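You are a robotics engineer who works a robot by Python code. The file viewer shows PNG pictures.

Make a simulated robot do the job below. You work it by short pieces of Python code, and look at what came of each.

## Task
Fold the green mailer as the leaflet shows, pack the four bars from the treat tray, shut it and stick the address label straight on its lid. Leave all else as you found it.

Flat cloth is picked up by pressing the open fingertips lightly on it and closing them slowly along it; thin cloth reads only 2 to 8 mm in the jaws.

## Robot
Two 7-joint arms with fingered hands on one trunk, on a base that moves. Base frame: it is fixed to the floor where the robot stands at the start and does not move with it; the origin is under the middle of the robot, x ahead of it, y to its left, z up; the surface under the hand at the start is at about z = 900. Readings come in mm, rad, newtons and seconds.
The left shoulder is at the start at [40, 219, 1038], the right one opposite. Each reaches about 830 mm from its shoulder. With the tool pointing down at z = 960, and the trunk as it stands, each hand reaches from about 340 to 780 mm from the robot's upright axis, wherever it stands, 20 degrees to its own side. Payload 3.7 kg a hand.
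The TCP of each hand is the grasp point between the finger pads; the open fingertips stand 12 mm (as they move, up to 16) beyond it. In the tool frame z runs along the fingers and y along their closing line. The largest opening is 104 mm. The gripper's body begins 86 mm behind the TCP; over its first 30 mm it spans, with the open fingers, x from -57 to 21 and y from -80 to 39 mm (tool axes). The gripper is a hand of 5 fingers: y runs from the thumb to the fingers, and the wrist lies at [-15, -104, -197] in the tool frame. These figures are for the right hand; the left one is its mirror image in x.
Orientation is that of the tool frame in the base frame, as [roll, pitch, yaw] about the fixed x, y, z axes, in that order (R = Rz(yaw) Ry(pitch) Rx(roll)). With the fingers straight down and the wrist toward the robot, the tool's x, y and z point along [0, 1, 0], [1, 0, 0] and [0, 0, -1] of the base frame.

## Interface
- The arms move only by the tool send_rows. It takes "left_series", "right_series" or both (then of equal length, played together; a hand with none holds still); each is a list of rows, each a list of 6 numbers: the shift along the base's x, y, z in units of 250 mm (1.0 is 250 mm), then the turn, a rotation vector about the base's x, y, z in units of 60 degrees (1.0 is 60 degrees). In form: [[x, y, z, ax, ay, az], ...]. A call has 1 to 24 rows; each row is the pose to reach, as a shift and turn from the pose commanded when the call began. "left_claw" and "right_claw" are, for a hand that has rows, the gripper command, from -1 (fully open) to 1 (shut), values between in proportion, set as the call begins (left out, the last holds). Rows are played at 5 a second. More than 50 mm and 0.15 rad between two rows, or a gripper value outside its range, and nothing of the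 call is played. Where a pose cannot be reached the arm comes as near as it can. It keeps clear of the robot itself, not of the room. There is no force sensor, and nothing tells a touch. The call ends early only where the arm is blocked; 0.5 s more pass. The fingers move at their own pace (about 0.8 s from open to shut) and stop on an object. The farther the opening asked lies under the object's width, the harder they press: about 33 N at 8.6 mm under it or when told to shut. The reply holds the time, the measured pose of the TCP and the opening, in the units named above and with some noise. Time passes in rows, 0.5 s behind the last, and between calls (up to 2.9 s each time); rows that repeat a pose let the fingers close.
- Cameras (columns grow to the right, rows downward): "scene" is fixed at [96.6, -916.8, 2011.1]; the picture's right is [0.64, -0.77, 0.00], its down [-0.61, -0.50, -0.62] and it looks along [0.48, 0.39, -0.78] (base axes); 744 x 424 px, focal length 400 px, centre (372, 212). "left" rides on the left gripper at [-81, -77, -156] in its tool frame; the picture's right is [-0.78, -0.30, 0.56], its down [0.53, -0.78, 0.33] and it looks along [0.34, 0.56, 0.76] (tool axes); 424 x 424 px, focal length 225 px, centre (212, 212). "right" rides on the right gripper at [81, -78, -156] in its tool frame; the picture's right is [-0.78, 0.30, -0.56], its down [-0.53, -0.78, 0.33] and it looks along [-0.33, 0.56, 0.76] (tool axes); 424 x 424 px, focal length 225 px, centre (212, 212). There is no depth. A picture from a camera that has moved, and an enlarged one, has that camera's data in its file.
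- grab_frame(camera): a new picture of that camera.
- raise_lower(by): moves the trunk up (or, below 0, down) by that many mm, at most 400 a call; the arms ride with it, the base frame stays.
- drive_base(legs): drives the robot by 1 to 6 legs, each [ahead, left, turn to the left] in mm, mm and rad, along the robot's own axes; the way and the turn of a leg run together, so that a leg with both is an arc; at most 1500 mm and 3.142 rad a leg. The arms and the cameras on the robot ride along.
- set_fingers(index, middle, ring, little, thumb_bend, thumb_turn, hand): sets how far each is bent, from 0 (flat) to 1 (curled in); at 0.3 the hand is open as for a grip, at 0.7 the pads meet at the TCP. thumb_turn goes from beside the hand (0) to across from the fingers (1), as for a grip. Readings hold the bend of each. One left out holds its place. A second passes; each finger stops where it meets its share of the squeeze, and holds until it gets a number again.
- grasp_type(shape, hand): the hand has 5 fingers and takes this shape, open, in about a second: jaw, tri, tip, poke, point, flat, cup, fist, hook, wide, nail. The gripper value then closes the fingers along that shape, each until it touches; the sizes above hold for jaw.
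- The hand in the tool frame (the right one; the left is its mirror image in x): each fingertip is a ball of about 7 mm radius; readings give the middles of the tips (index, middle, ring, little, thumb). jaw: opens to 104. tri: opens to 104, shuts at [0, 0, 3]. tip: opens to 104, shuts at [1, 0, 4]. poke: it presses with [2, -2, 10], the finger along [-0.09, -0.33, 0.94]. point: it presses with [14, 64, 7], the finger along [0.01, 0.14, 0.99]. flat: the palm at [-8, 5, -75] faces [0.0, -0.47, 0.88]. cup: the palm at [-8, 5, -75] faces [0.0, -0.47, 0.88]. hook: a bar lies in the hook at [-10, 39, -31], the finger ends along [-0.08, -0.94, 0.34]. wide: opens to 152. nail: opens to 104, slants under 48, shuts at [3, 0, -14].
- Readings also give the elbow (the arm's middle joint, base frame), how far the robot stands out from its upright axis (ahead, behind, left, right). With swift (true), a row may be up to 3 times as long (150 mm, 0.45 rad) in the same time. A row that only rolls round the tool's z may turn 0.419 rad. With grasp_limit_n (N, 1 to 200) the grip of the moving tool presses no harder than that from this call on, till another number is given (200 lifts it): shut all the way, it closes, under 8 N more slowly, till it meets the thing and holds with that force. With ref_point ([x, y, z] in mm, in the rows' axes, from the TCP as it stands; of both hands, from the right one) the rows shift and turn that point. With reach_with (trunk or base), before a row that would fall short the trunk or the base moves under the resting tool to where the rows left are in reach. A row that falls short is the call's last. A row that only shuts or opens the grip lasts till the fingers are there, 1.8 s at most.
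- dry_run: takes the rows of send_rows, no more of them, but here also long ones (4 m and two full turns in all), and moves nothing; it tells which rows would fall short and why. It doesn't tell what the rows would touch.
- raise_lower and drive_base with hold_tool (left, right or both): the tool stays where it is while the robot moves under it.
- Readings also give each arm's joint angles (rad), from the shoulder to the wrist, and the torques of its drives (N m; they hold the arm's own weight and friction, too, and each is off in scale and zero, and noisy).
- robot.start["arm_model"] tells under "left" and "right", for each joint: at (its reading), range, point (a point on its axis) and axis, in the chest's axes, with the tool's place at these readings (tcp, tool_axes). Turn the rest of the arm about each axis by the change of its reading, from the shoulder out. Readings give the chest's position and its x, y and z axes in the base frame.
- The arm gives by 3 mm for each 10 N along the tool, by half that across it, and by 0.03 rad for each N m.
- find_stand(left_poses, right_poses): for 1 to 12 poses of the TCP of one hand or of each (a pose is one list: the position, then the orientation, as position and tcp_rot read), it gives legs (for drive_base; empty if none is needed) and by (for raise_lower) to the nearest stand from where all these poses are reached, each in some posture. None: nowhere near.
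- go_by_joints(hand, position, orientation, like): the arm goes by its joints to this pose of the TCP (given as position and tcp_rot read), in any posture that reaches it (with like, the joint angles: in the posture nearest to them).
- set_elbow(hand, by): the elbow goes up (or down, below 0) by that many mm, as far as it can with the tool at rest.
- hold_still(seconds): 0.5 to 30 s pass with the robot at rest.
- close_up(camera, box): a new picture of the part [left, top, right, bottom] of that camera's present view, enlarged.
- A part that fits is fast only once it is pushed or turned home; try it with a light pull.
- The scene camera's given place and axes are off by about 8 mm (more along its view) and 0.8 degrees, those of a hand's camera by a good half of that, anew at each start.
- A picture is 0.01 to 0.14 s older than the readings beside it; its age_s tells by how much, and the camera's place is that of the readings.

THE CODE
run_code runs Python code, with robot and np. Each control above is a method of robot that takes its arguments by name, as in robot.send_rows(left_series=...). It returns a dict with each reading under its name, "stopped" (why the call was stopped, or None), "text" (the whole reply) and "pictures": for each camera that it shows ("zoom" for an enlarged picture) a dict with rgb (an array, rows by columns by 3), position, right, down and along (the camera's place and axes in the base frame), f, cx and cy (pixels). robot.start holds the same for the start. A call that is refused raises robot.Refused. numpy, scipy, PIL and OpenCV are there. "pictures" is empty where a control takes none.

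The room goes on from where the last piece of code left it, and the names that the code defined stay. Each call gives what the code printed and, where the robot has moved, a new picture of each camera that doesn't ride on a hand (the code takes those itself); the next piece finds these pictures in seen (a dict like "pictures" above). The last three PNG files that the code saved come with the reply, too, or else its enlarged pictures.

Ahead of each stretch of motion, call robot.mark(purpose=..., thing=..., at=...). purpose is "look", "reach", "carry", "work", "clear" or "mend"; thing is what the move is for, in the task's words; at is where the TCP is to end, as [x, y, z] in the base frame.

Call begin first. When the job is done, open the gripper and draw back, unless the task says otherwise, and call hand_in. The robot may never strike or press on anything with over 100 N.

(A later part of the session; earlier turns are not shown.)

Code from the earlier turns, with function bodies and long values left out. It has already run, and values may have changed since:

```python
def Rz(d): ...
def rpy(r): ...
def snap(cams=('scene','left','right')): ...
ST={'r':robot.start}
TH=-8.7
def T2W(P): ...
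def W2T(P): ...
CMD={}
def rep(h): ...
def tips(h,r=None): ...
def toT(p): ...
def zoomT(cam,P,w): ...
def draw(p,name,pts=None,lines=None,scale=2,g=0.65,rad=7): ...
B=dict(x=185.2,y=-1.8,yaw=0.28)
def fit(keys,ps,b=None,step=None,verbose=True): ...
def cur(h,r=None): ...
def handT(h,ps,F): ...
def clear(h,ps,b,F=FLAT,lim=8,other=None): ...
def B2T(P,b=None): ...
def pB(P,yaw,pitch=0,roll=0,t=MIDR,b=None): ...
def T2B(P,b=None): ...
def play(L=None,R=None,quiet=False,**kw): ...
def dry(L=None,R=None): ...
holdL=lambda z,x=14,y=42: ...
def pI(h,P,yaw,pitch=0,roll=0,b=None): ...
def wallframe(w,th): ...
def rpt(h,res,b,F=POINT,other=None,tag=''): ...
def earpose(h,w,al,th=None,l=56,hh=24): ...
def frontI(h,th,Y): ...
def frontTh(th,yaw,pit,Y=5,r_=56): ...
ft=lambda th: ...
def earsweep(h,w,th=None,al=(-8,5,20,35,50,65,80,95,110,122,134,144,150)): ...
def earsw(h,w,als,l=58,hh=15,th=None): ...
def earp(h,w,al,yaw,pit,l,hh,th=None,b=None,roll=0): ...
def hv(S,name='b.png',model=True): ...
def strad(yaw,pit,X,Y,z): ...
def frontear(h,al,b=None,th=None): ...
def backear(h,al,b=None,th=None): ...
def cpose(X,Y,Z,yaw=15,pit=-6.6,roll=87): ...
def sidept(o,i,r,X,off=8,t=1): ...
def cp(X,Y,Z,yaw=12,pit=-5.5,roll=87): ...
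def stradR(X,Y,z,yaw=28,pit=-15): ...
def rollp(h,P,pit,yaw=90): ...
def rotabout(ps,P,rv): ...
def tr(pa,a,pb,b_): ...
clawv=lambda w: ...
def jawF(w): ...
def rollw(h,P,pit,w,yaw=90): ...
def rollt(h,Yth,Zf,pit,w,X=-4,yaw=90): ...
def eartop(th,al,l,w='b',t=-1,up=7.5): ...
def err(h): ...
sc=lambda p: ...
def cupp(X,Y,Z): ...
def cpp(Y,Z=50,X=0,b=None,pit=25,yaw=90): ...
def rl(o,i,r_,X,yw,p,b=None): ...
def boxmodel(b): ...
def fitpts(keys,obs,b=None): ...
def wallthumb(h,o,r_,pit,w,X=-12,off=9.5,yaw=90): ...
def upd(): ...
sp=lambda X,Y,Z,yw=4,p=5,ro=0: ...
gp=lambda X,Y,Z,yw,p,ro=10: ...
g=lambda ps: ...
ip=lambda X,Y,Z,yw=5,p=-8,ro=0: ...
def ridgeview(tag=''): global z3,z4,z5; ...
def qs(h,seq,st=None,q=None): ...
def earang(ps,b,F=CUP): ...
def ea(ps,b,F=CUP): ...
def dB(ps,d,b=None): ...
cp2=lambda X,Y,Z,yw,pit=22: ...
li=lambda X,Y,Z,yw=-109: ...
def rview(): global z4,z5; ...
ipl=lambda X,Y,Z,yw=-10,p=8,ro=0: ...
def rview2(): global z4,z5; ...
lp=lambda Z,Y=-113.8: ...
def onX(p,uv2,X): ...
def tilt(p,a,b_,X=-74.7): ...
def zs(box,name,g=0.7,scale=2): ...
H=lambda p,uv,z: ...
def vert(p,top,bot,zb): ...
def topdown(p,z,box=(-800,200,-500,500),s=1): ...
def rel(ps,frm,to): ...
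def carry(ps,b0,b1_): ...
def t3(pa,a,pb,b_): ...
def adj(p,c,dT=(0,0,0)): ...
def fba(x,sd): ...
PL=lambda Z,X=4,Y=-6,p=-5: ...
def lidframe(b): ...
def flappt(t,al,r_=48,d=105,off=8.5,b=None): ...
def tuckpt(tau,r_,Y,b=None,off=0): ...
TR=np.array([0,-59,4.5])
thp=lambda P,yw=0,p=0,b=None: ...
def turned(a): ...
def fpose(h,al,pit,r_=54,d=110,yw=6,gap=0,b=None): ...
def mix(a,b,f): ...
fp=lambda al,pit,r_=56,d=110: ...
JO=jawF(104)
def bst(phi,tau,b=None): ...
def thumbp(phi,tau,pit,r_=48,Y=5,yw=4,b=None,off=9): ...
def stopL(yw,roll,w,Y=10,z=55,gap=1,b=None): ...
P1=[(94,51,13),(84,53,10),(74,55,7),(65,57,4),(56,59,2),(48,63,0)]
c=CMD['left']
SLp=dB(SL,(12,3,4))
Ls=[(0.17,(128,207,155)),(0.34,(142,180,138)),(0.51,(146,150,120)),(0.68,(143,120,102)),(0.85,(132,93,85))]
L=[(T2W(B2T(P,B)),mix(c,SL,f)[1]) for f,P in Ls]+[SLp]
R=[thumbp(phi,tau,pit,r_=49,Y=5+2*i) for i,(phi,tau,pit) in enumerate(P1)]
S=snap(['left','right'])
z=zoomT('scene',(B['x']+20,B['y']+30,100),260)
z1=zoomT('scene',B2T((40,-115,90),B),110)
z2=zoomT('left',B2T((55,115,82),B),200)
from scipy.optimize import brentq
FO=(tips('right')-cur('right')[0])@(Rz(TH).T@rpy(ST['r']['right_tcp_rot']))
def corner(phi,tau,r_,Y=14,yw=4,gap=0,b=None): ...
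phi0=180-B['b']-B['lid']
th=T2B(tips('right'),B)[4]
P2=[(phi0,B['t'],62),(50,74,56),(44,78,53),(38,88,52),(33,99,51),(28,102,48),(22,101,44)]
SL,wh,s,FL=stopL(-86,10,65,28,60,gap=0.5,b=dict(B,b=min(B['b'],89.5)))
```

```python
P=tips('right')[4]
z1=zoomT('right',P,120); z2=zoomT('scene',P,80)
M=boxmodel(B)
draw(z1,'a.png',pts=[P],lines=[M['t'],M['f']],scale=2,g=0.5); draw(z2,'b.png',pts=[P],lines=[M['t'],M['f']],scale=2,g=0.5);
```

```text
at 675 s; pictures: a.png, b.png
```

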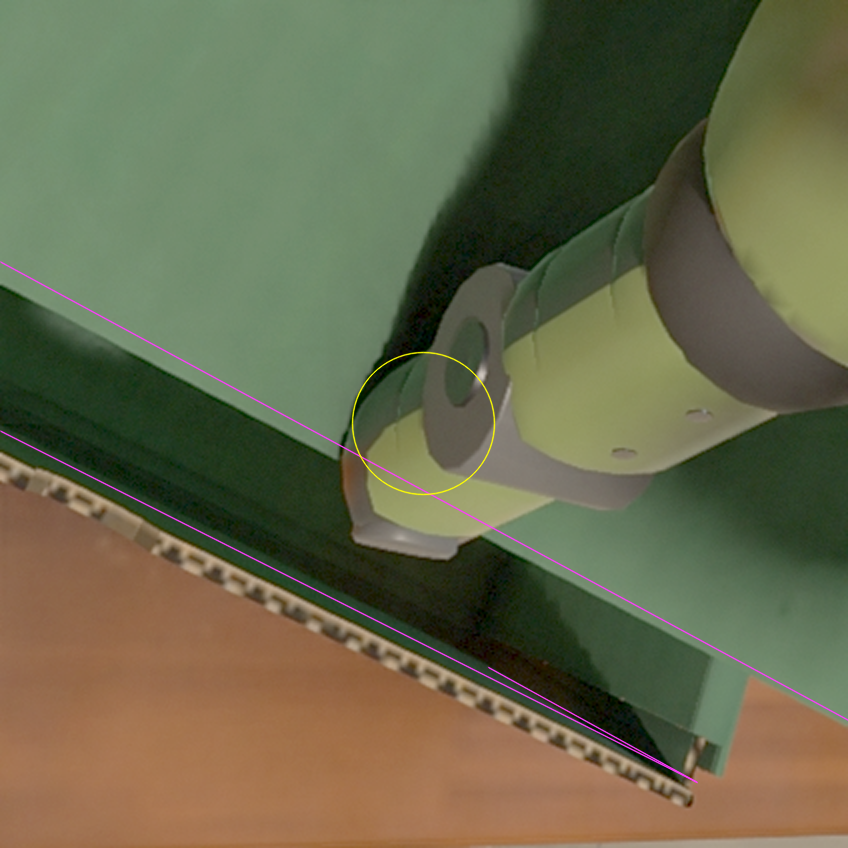

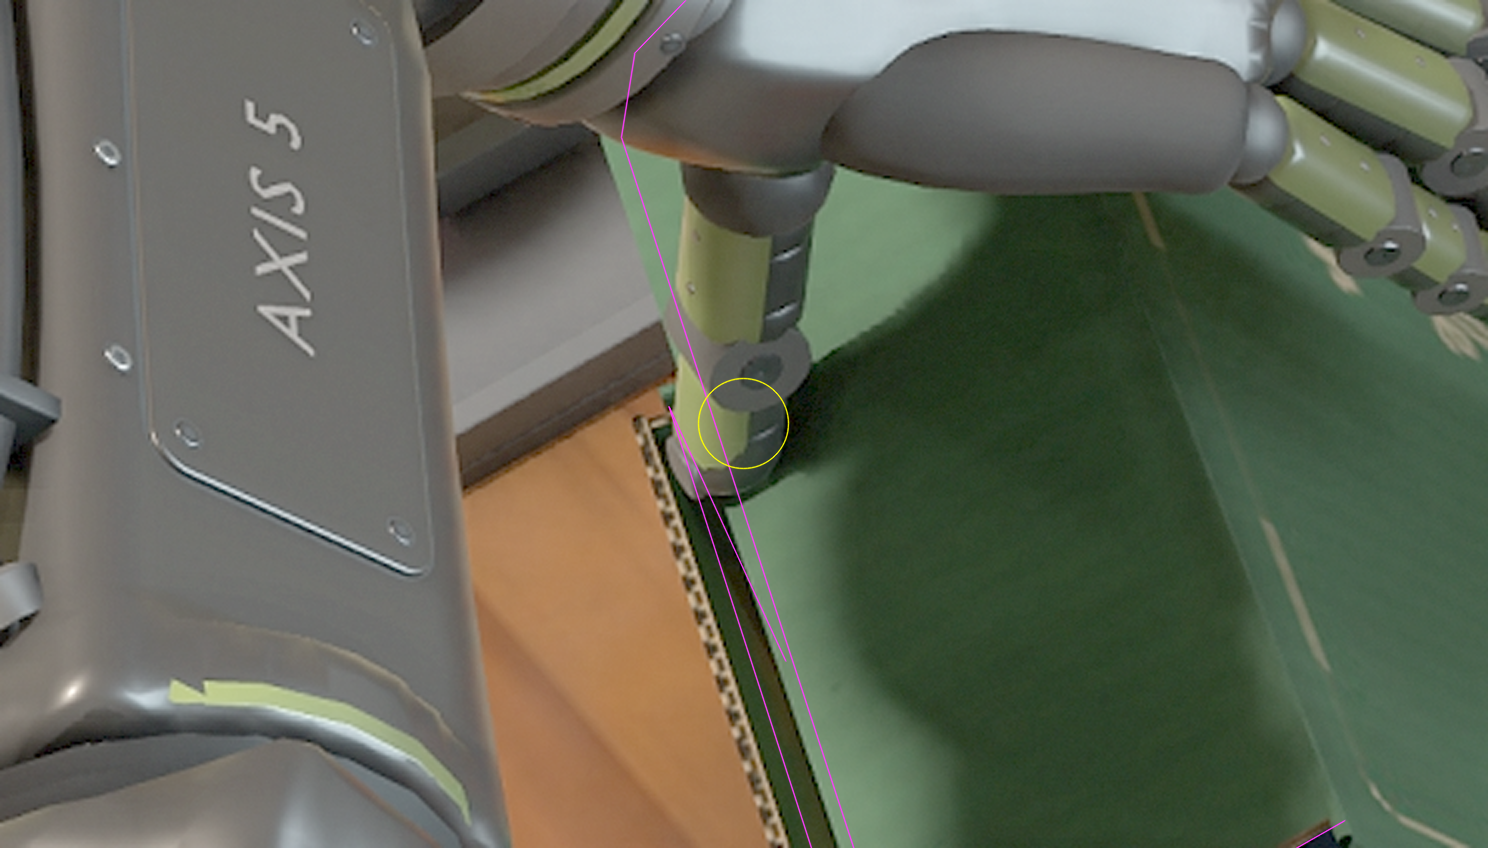

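```python
B['f']=85.5
c=CMD['right']; PT=T2B(W2T(c[0]+c[1]@TR),B); print(PT)
def rollp(p): return pB(PT,4,p,0,TR)
def gapf(ps,phi):
    bb=bst(phi,72); o,u,n=lidframe(bb); C,Rd,tg=handT('right',ps,JO); Cb=T2B(C,bb); m=np.array([('index' in t or 'middle' in t or 'ring' in t) for t in tg])
    return (-(Cb[m]-o)@n-Rd[m]).min()-1.5
pp=brentq(lambda p:gapf(rollp(p),52),-40,10); print(pp)
R=[rollp(pp*f) for f in (.33,.66,.88,1)]+[corner(*a)[0] for a in [(47,75,52),(42,81,51)]]
L=[mix(CMD['left'],SL,.5),SL]
for ps in R: print(clear('right',ps,bst(52,72),JO,lim=-50,other=(SL,FL)))
if dry(L,R):
    robot.mark(purpose='work',thing='lid of the mailer (shut it)',at=R[-1][0].round().tolist())
    play(L,R)
    B.update(bst(42,81))
    S=snap(['left','right']); z=zoomT('scene',(B['x']+20,B['y']+30,100),260)
    fit(['x','y','yaw','lid','t','b'],[z,toT(S['left']),toT(S['right'])]); hv(S); draw(z,'a.png',lines=list(boxmodel(B).values())); print(T2B(tips('right'),B).round(1),T2B(tips('left'),B).round(1))
```

```text
[-68.91  14.96 190.31]
-24.34104791275536
{'other': ('index', 'palm', 20.2)}
{'other': ('index', 'palm', 14.4)}
{'other': ('index', 'palm', 15.5)}
{'other': ('index', 'palm', 16.4)}
{'other': ('index', 'palm', 22.5)}
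{'other': ('index', 'palm', 25.0)}
every row is in reach
left t 677.5 T [239.4 165.2  67.9] err [ 0.8 -0.6  0.6] rot [0.  0.1 0.1] w 63.7 tq [18.52, 0.91, 4.93, 1.83, 0.62, 0.45, 0.24]
   q [1.468, 0.34, -1.375, 0.874, 1.892, -1.18, -1.173]
right t 677.5 T [109.1 155.  151.3] err [ 1.2 -1.   2.3] rot [-0.  -0.3  0.2] w 91.2 tq [14.8, 0.49, 5.14, -0.71, -0.17, 0.01, -0.01]
   q [1.831, 0.192, -1.632, 1.475, 1.421, -1.454, 1.274]
fit 6581 {'x': 128.0, 'y': 131.3, 'yaw': -17.9, 'tilt': 0, 'b': 93.2, 'dr': 91, 'lid': 44.0, 'f': 85.5, 'ebl': 89, 'ebr': 89, 'efl': 89, 'efr': 89, 'ol': 90, 'il': 180, 'or': 90, 'ir': 180, 'roll': 0, 't': 75.2, 'dl': 90.6}
[[ 28.1  26.2 136.1]
 [ 31.7  10.7 134.4]
 [ 34.9  -5.4 137.7]
 [ 38.5 -22.  158.1]
 [-80.4  11.2 162.5]] [[ 93.1  27.6  62.5]
 [109.3  28.7  65.4]
 [125.1  29.3  71.8]
 [138.2  27.6  87.3]
 [ 92.4 106.2  65. ]]
at 680 s; pictures: scene, b.png, a.png
```

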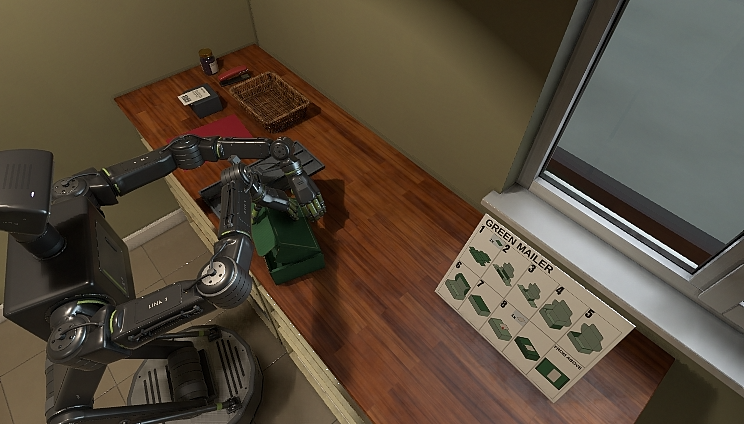

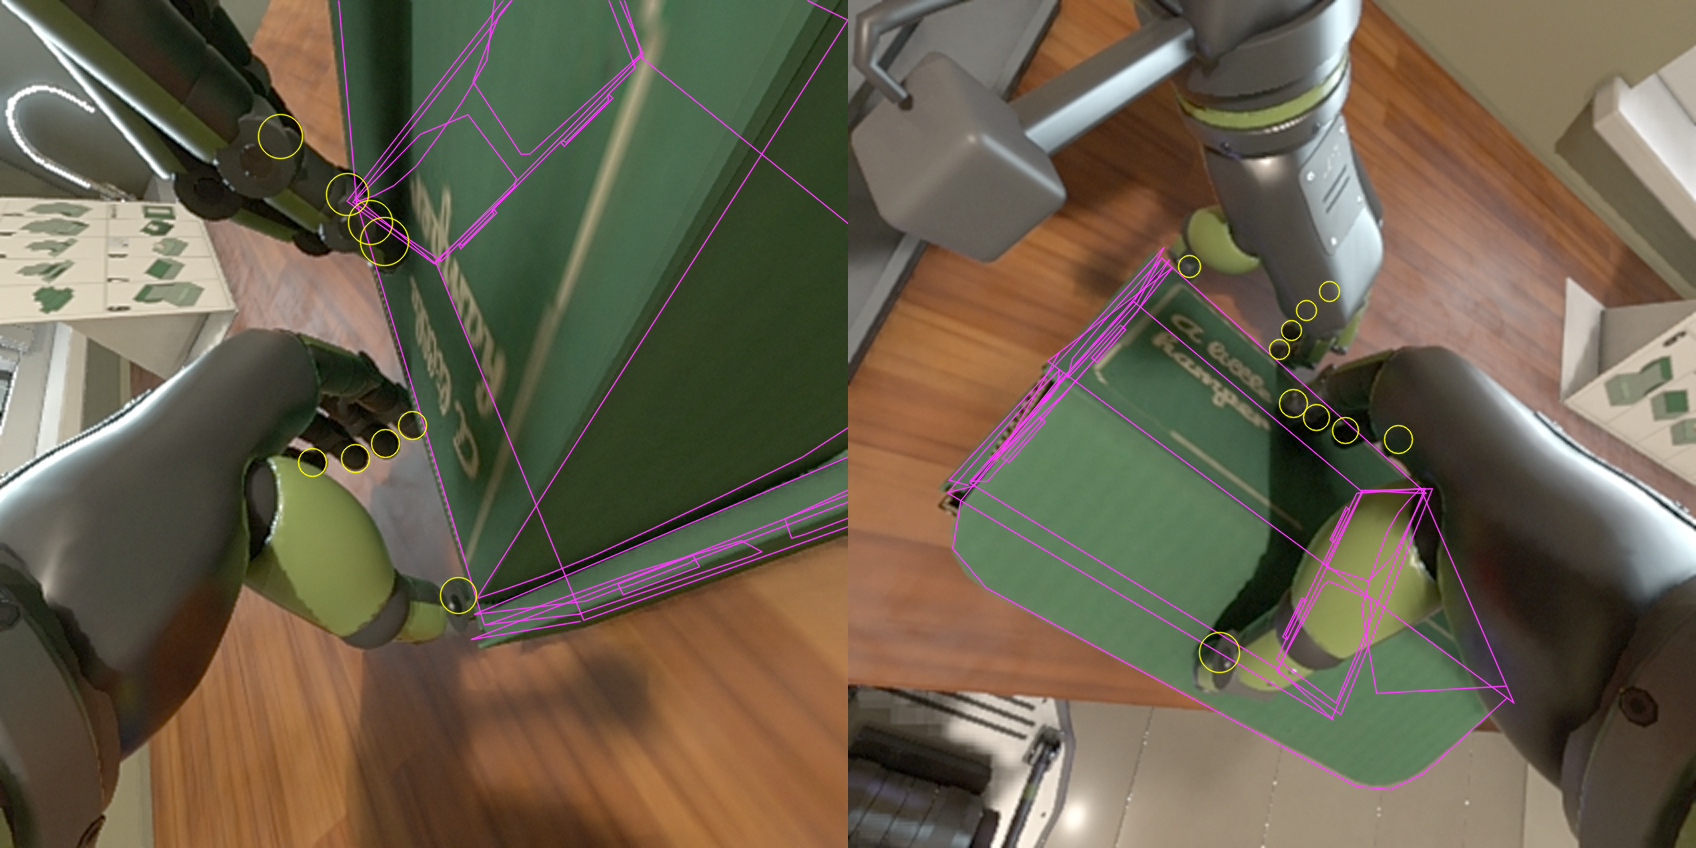

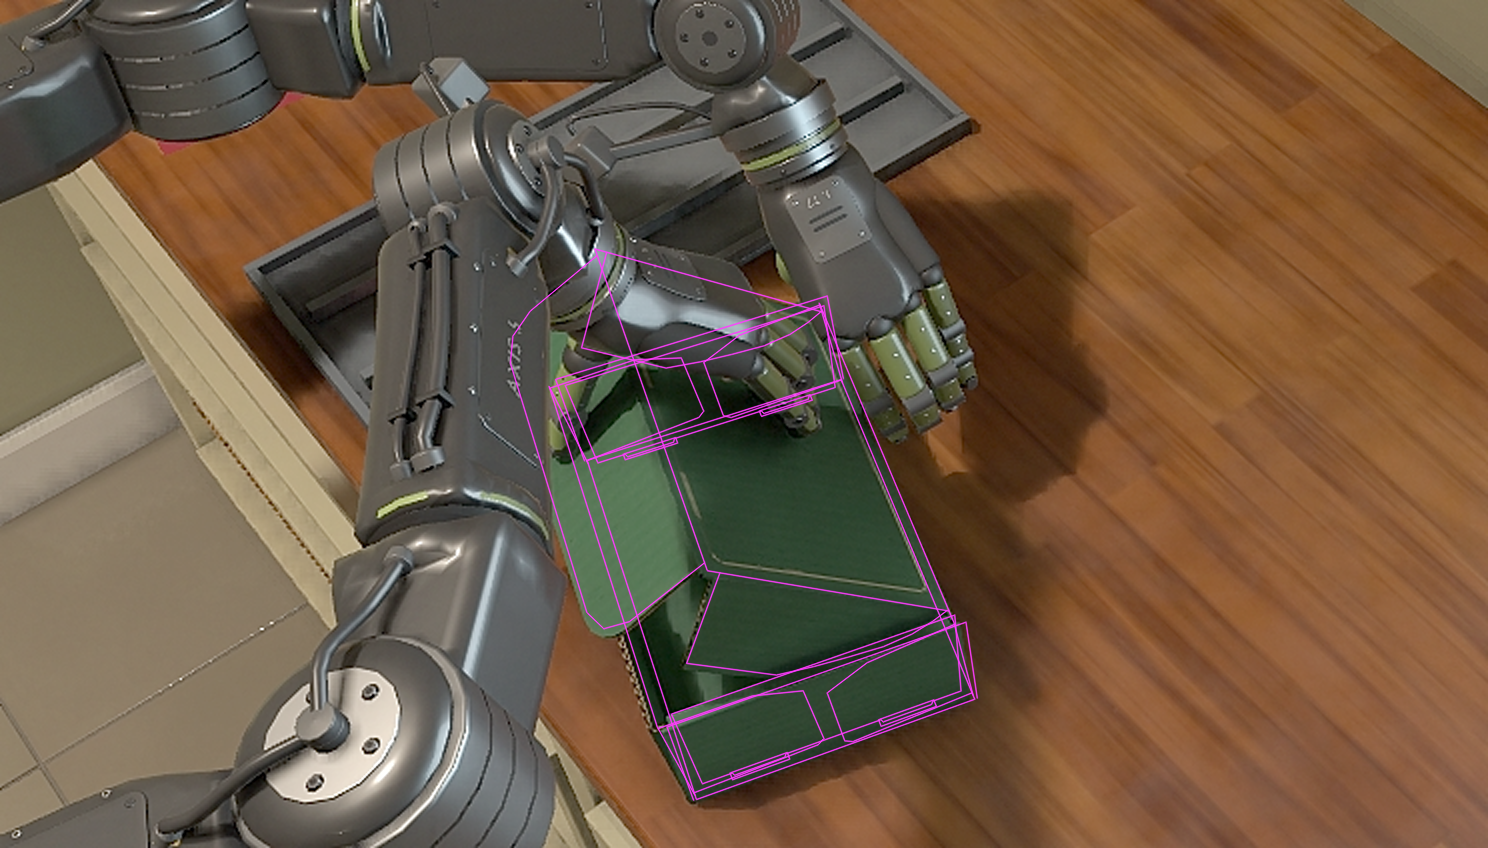

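```python
B.update(x=126.8,b=91.5)
R=[corner(*a)[0] for a in [(39,88,51),(36,96,51),(33.5,103,51)]]
robot.mark(purpose='work',thing='tuck of the mailer (fold it in)',at=R[-1][0].round().tolist())
play(None,R); rep('left')
B.update(bst(33.5,100))
S=snap(['left','right']); z=zoomT('scene',(B['x'],B['y'],80),200)
fit(['x','y','yaw','lid','t','b'],[z,toT(S['left']),toT(S['right'])]); hv(S); draw(z,'a.png',lines=list(boxmodel(B).values())); draw(z,'c.png',g=0.55); print(T2B(tips('right'),B).round(1),T2B(tips('left'),B).round(1))
```

```text
right t 681.1 T [112.  154.8 125.3] err [-2.3  0.4  3.5] rot [ 0.1 -0.7  0. ] w 94.5 tq [13.26, 1.04, 4.1, -1.62, -1.16, -0.03, 0.01]
   q [1.808, 0.225, -1.703, 1.646, 1.19, -1.377, 1.466]
left t 681.1 T [237.4 165.7  67.4] err [-1.2 -0.1  0.1] rot [0.  0.1 0.1] w 63.7 tq [18.0, 0.1, 5.36, 0.98, 0.77, 0.21, 0.1]
fit 5810 {'x': 129.0, 'y': 131.7, 'yaw': -17.9, 'tilt': 0, 'b': 90.4, 'dr': 91, 'lid': 62.5, 'f': 85.5, 'ebl': 89, 'ebr': 89, 'efl': 89, 'efr': 89, 'ol': 90, 'il': 180, 'or': 90, 'ir': 180, 'roll': 0, 't': 86.2, 'dl': 90.6}
[[ 22.   25.2 117.7]
 [ 35.8  10.5 118.9]
 [ 38.2  -5.6 122.3]
 [ 38.  -22.6 142.8]
 [-82.4  13.8 126.7]] [[ 90.2  26.8  62. ]
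 [106.4  27.9  64.9]
 [122.2  28.5  71.3]
 [135.3  26.8  86.8]
 [ 89.5 105.3  64.5]]
at 683 s; pictures: scene, b.png, a.png, c.png
```

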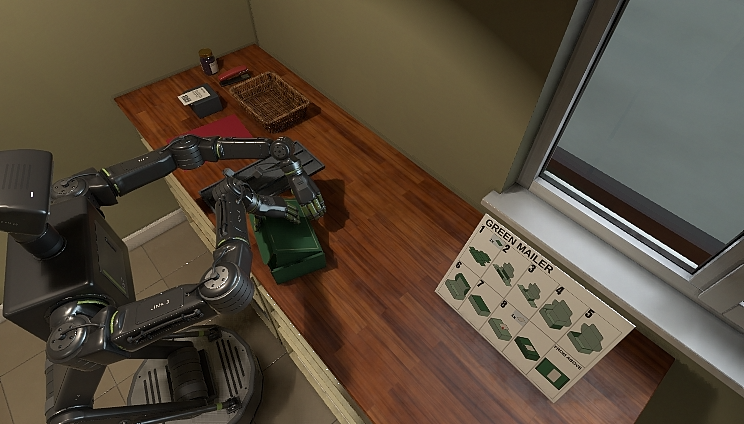

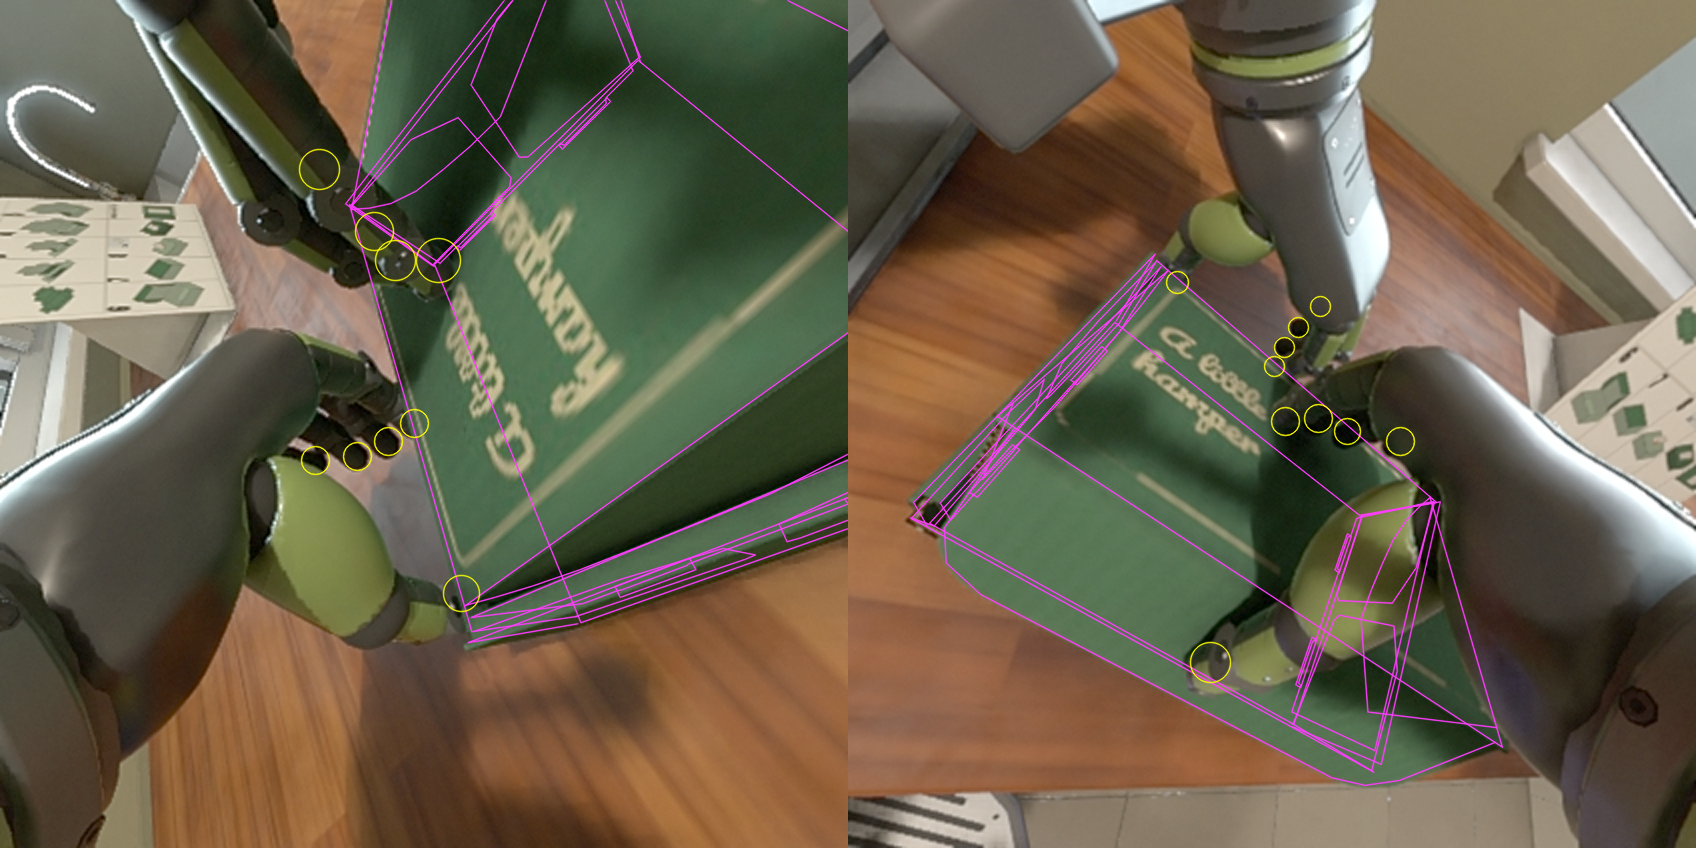

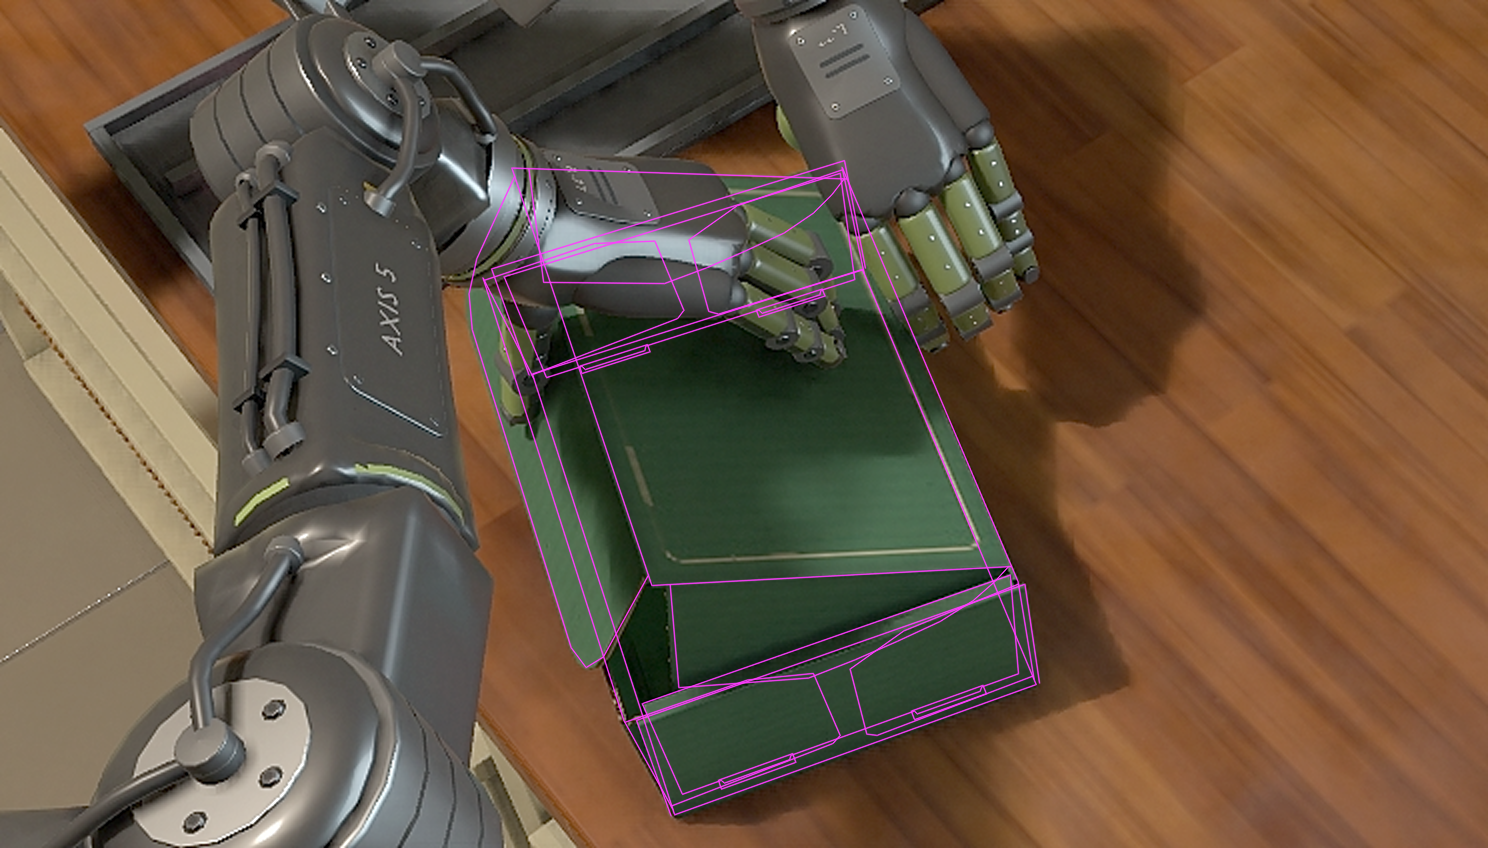

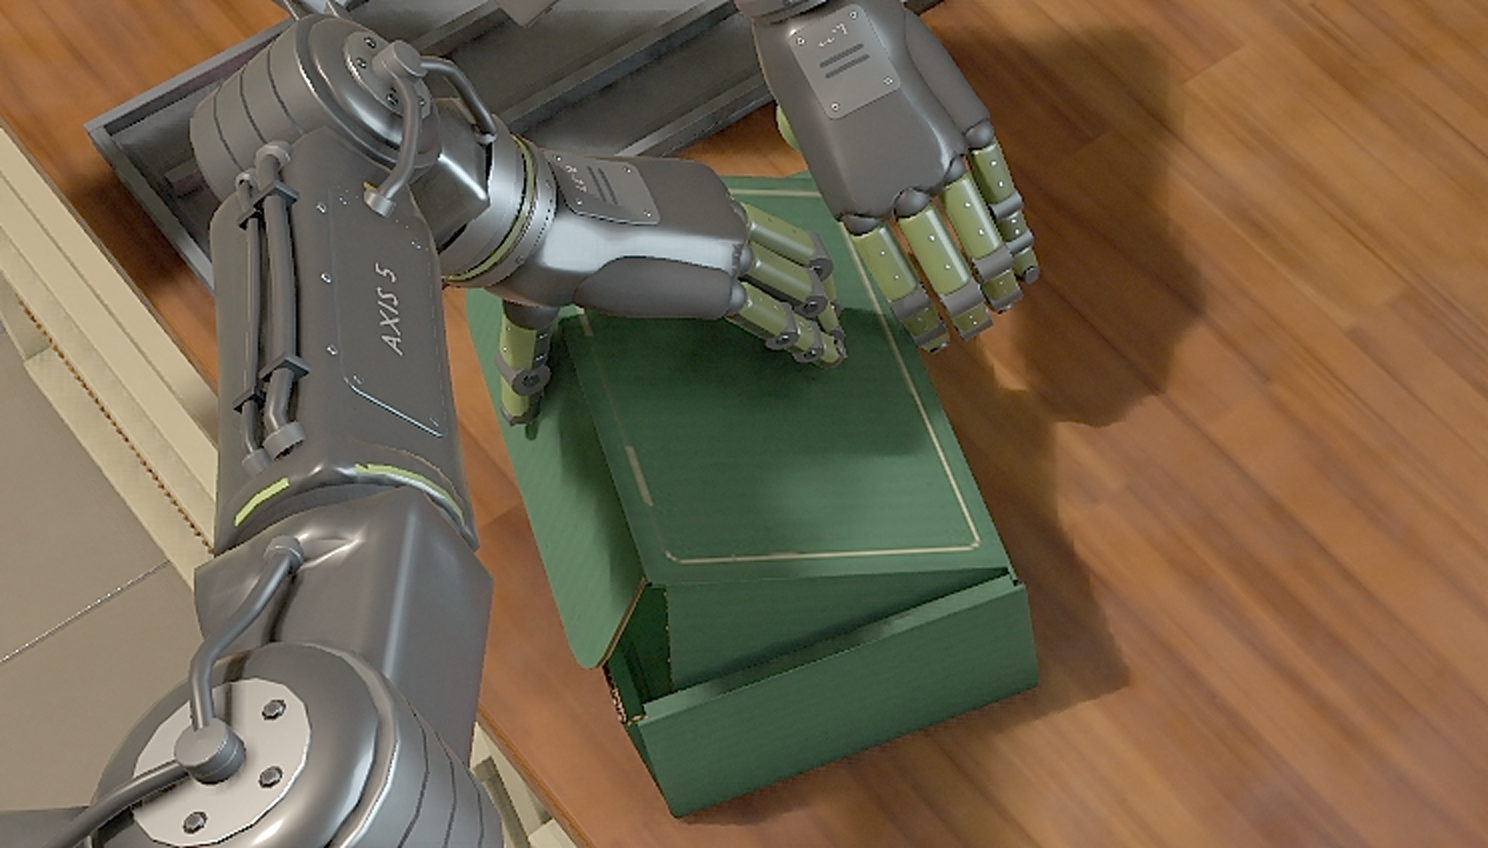

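```python
c=CMD['right']; P0=T2B(W2T(c[0]+c[1]@TR),B); print(P0, tuckpt(B['t'],71.5,0,B))
def hold(PT,phi):
    p=brentq(lambda p:gapf(pB(PT,4,p,0,TR),phi),-30,30); ps=pB(PT,4,p,0,TR)
    print(np.round(PT),round(p,1),T2B(W2T(ps[0]+ps[1]@JO[1]),B).round(),clear('right',ps,B,JO,lim=-50,other=(CMD['left'],FL))); return ps
R=[hold(P0+[3,0,5],33),hold(P0+[8,0,8],33),hold(P0+[12,0,8.5],32.5)]
robot.mark(purpose='work',thing='tuck of the mailer (fold it in)',at=R[-1][0].round().tolist())
play(None,R); rep('left')
B.update(bst(33,100))
S=snap(['left','right']); z=zoomT('scene',(B['x'],B['y'],80),200)
fit(['x','y','yaw','lid','t','b'],[z,toT(S['left']),toT(S['right'])]); hv(S); draw(z,'a.png',lines=list(boxmodel(B).values()),g=0.55); print(T2B(tips('right'),B).round(1),tuckpt(B['t'],71.5,0,B))
```

```text
[-79.97  12.94 120.32] [-95.62   0.    88.74]
[-77.  13. 125.] -5.4 [ 41.  10. 114.] {'other': ('middle', 'index', 17.0)}
[-72.  13. 128.] -8.2 [ 45.  10. 111.] {'other': ('middle', 'index', 12.3)}
[-68.  13. 129.] -9.8 [ 49.  10. 109.] {'other': ('middle', 'index', 9.2)}
right t 684.4 T [121.9 150.9 124.2] err [-3.6  0.1  1. ] rot [ 0.  -0.2  0.3] w 96.8 tq [14.62, 2.27, 4.6, -3.35, -1.68, 0.5, 0.11]
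   q [1.785, 0.195, -1.667, 1.489, 1.323, -1.393, 1.306]
left t 684.4 T [238.9 166.7  66.6] err [ 0.4  0.9 -0.7] rot [0.  0.1 0.2] w 61.5 tq [17.77, -1.04, 4.89, 1.82, 1.07, -0.3, 0.13]
fit 7002 {'x': 130.1, 'y': 130.5, 'yaw': -17.4, 'tilt': 0, 'b': 90.3, 'dr': 91, 'lid': 58.5, 'f': 85.5, 'ebl': 89, 'ebr': 89, 'efl': 89, 'efr': 89, 'ol': 90, 'il': 180, 'or': 90, 'ir': 180, 'roll': 0, 't': 95.6, 'dl': 90.6}
[[ 42.5  27.4 111.2]
 [ 43.8  10.4 110.5]
 [ 46.6  -5.7 113.8]
 [ 49.  -22.4 134.4]
 [-72.3  13.4 133.7]] [-84.29   0.    95.25]
at 686 s; pictures: scene, b.png, a.png
```

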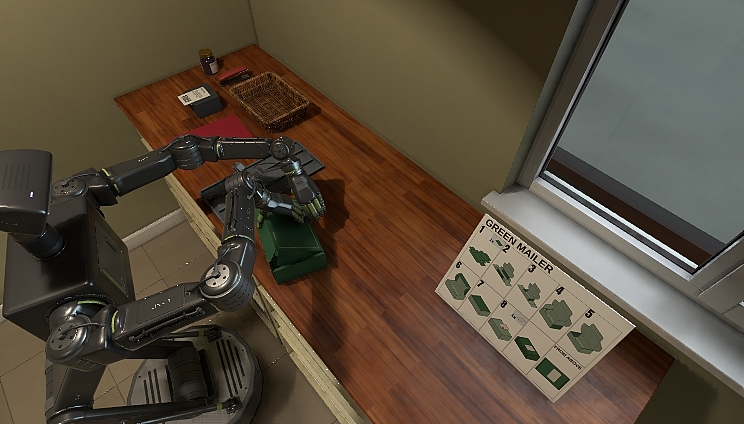

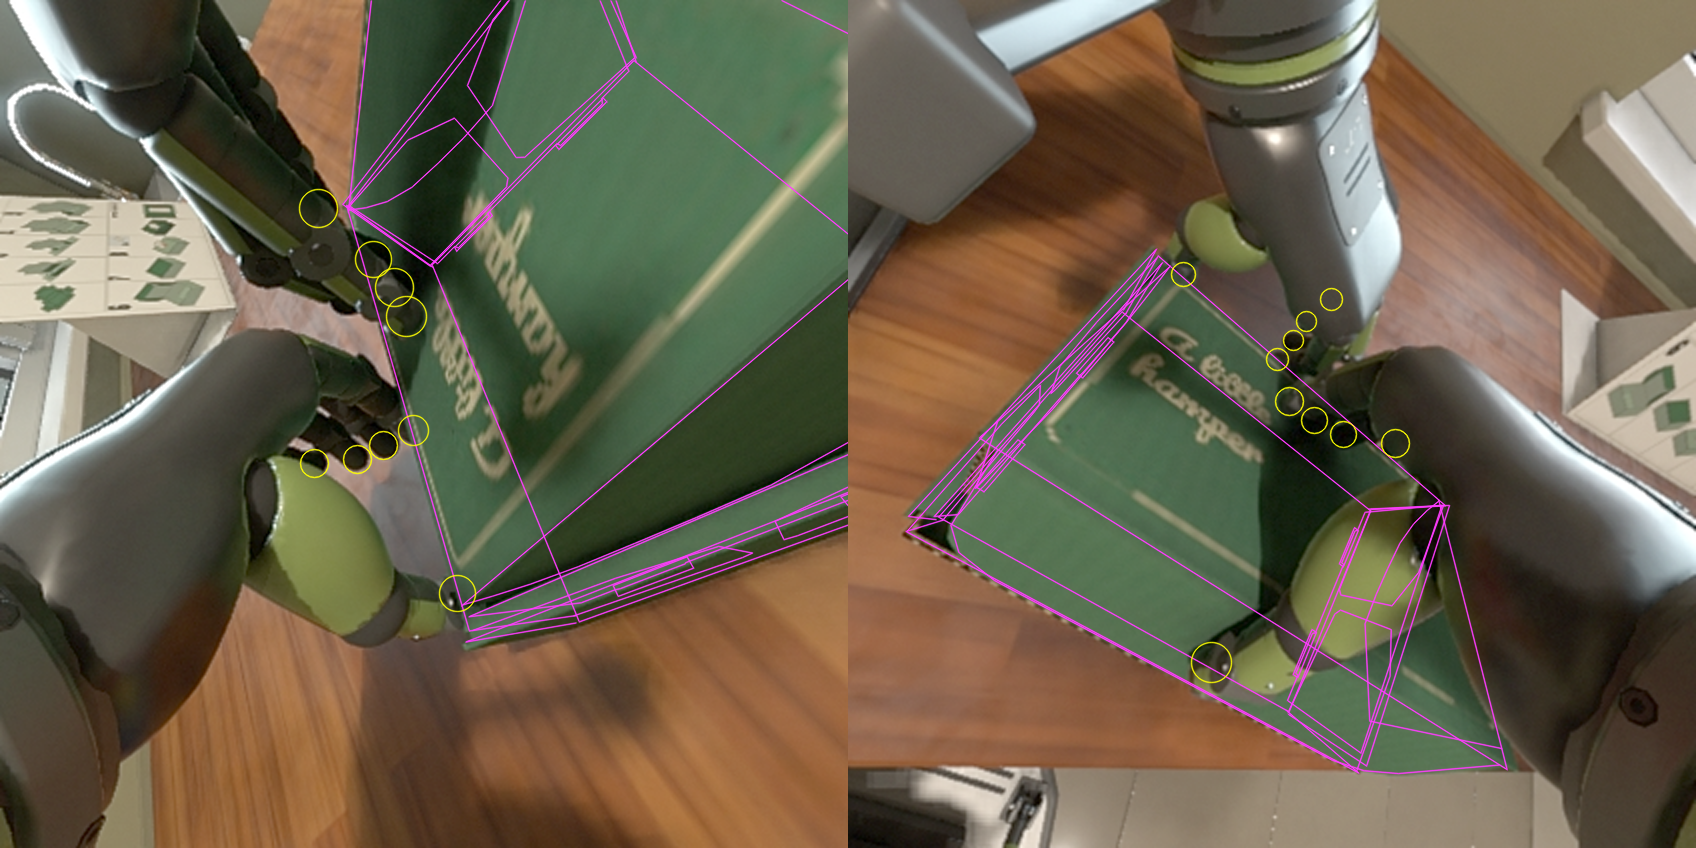

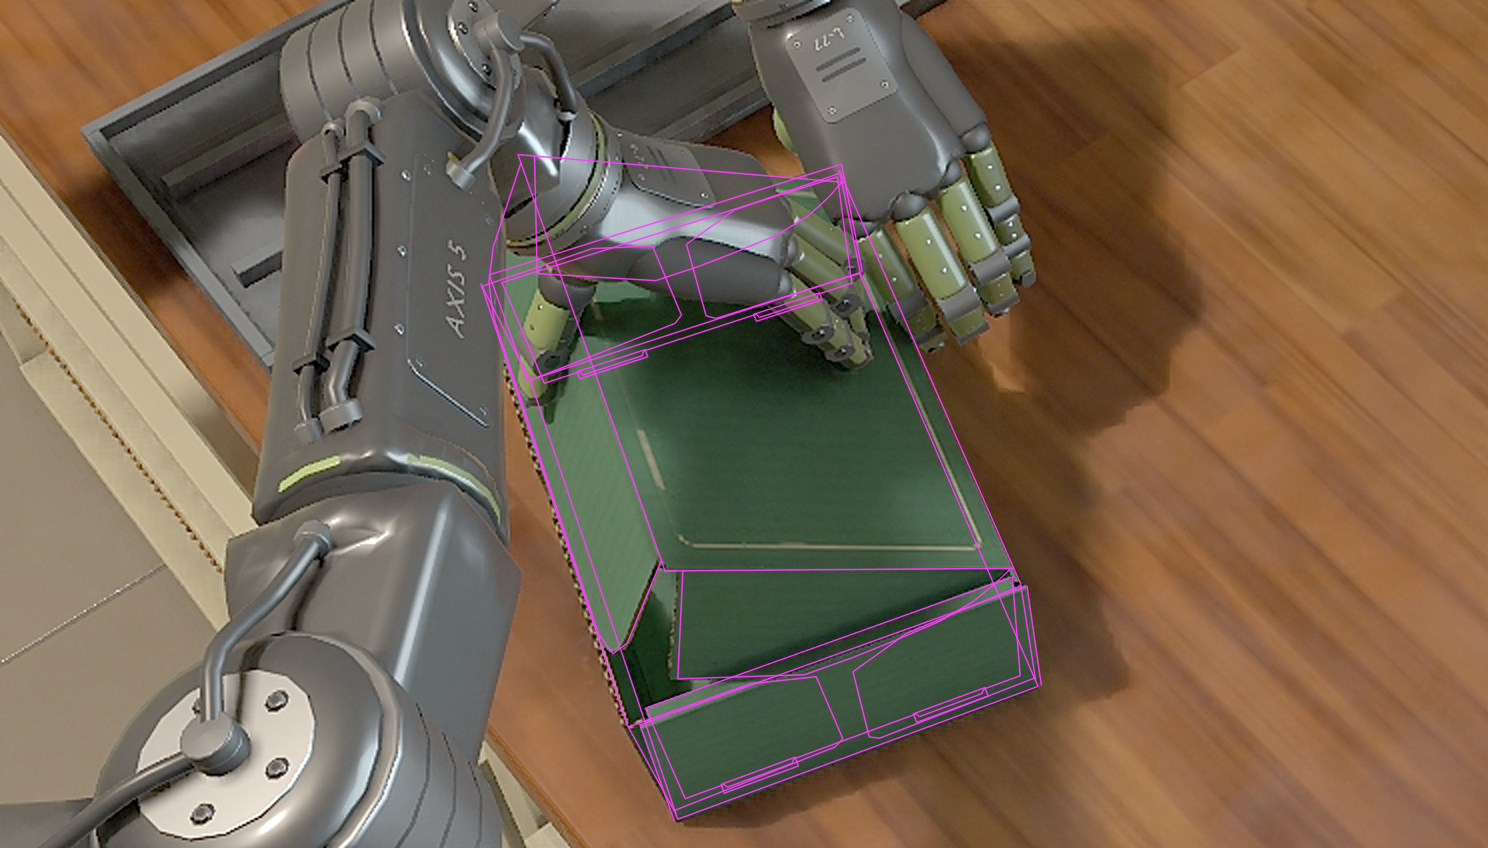

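```python
def hold2(PT,phi,w,Y=None):
    F=jawF(w); tr_=F[4]+[0,0,3.2]
    def g(p):
        ps=pB(PT,4,p,0,tr_); bb=bst(phi,100); o,u,n=lidframe(bb); C,Rd,tg=handT('right',ps,F); Cb=T2B(C,bb); m=np.array([('index' in t or 'middle' in t or 'ring' in t) for t in tg])
        return (-(Cb[m]-o)@n-Rd[m]).min()-1.5
    p=brentq(g,-30,40); ps=pB(PT,4,p,0,tr_)
    print(np.round(PT),round(p,1),T2B(W2T(ps[0]+ps[1]@F[1]),B).round(),clear('right',ps,B,F,lim=-50,other=(CMD['left'],FL)),clear('right',ps,bst(phi,102),F,lim=6)); return ps
c=CMD['right']; P0=T2B(W2T(c[0]+c[1]@TR),B); print(P0)
a=np.radians(180-31.2+95.6); al_=np.array([np.cos(a),0,np.sin(a)]); nin=np.array([-np.sin(a),0,np.cos(a)]); print(al_,nin)
P1_=P0+6.5*nin+6*al_
R=[hold2(P1_,30.5,91)]*2
play(None,R,right_claw=clawv(91)); rep('left')
B.update(bst(29,104))
S=snap(['left','right']); z=zoomT('scene',(B['x'],B['y'],80),200)
fit(['x','y','yaw','lid','t','b'],[z,toT(S['left']),toT(S['right'])]); hv(S); draw(z,'a.png',lines=list(boxmodel(B).values()),g=0.55); print(T2B(tips('right'),B).round(1),tuckpt(B['t'],71.5,0,B))
```

```text
[-69.26  14.35 128.82]
[-0.43  0.   -0.9 ] [ 0.9   0.   -0.43]
[-66.  14. 121.] -4.1 [ 39.  11. 113.] {'other': ('middle', 'index', 15.5)} {'lid': ('middle', 0.7), 't': ('thumb', -8.7)}
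right t 689.3 T [119.6 150.  122.7] err [-3.2 -1.5  0.3] rot [0.  0.2 0.4] w 90.5 tq [16.03, 1.71, 5.21, -2.53, -1.42, 0.06, 0.16]
   q [1.81, 0.218, -1.714, 1.595, 1.236, -1.354, 1.405]
left t 689.3 T [239.  166.3  66.5] err [ 0.5  0.5 -0.8] rot [0.  0.1 0.2] w 62.2 tq [17.64, -0.43, 5.2, 2.14, 0.95, -0.13, 0.21]
fit 6679 {'x': 132.1, 'y': 129.4, 'yaw': -17.8, 'tilt': 0, 'b': 91.7, 'dr': 91, 'lid': 60.0, 'f': 85.5, 'ebl': 89, 'ebr': 89, 'efl': 89, 'efr': 89, 'ol': 90, 'il': 180, 'or': 90, 'ir': 180, 'roll': 0, 't': 105.8, 'dl': 90.6}
[[ 32.   25.8 115.1]
 [ 36.4   9.  114.5]
 [ 34.1  -7.1 119.3]
 [ 36.5 -22.9 133.6]
 [-72.   11.4 124.6]] [-74.65   0.    83.11]
at 689 s; pictures: scene, b.png, a.png
```

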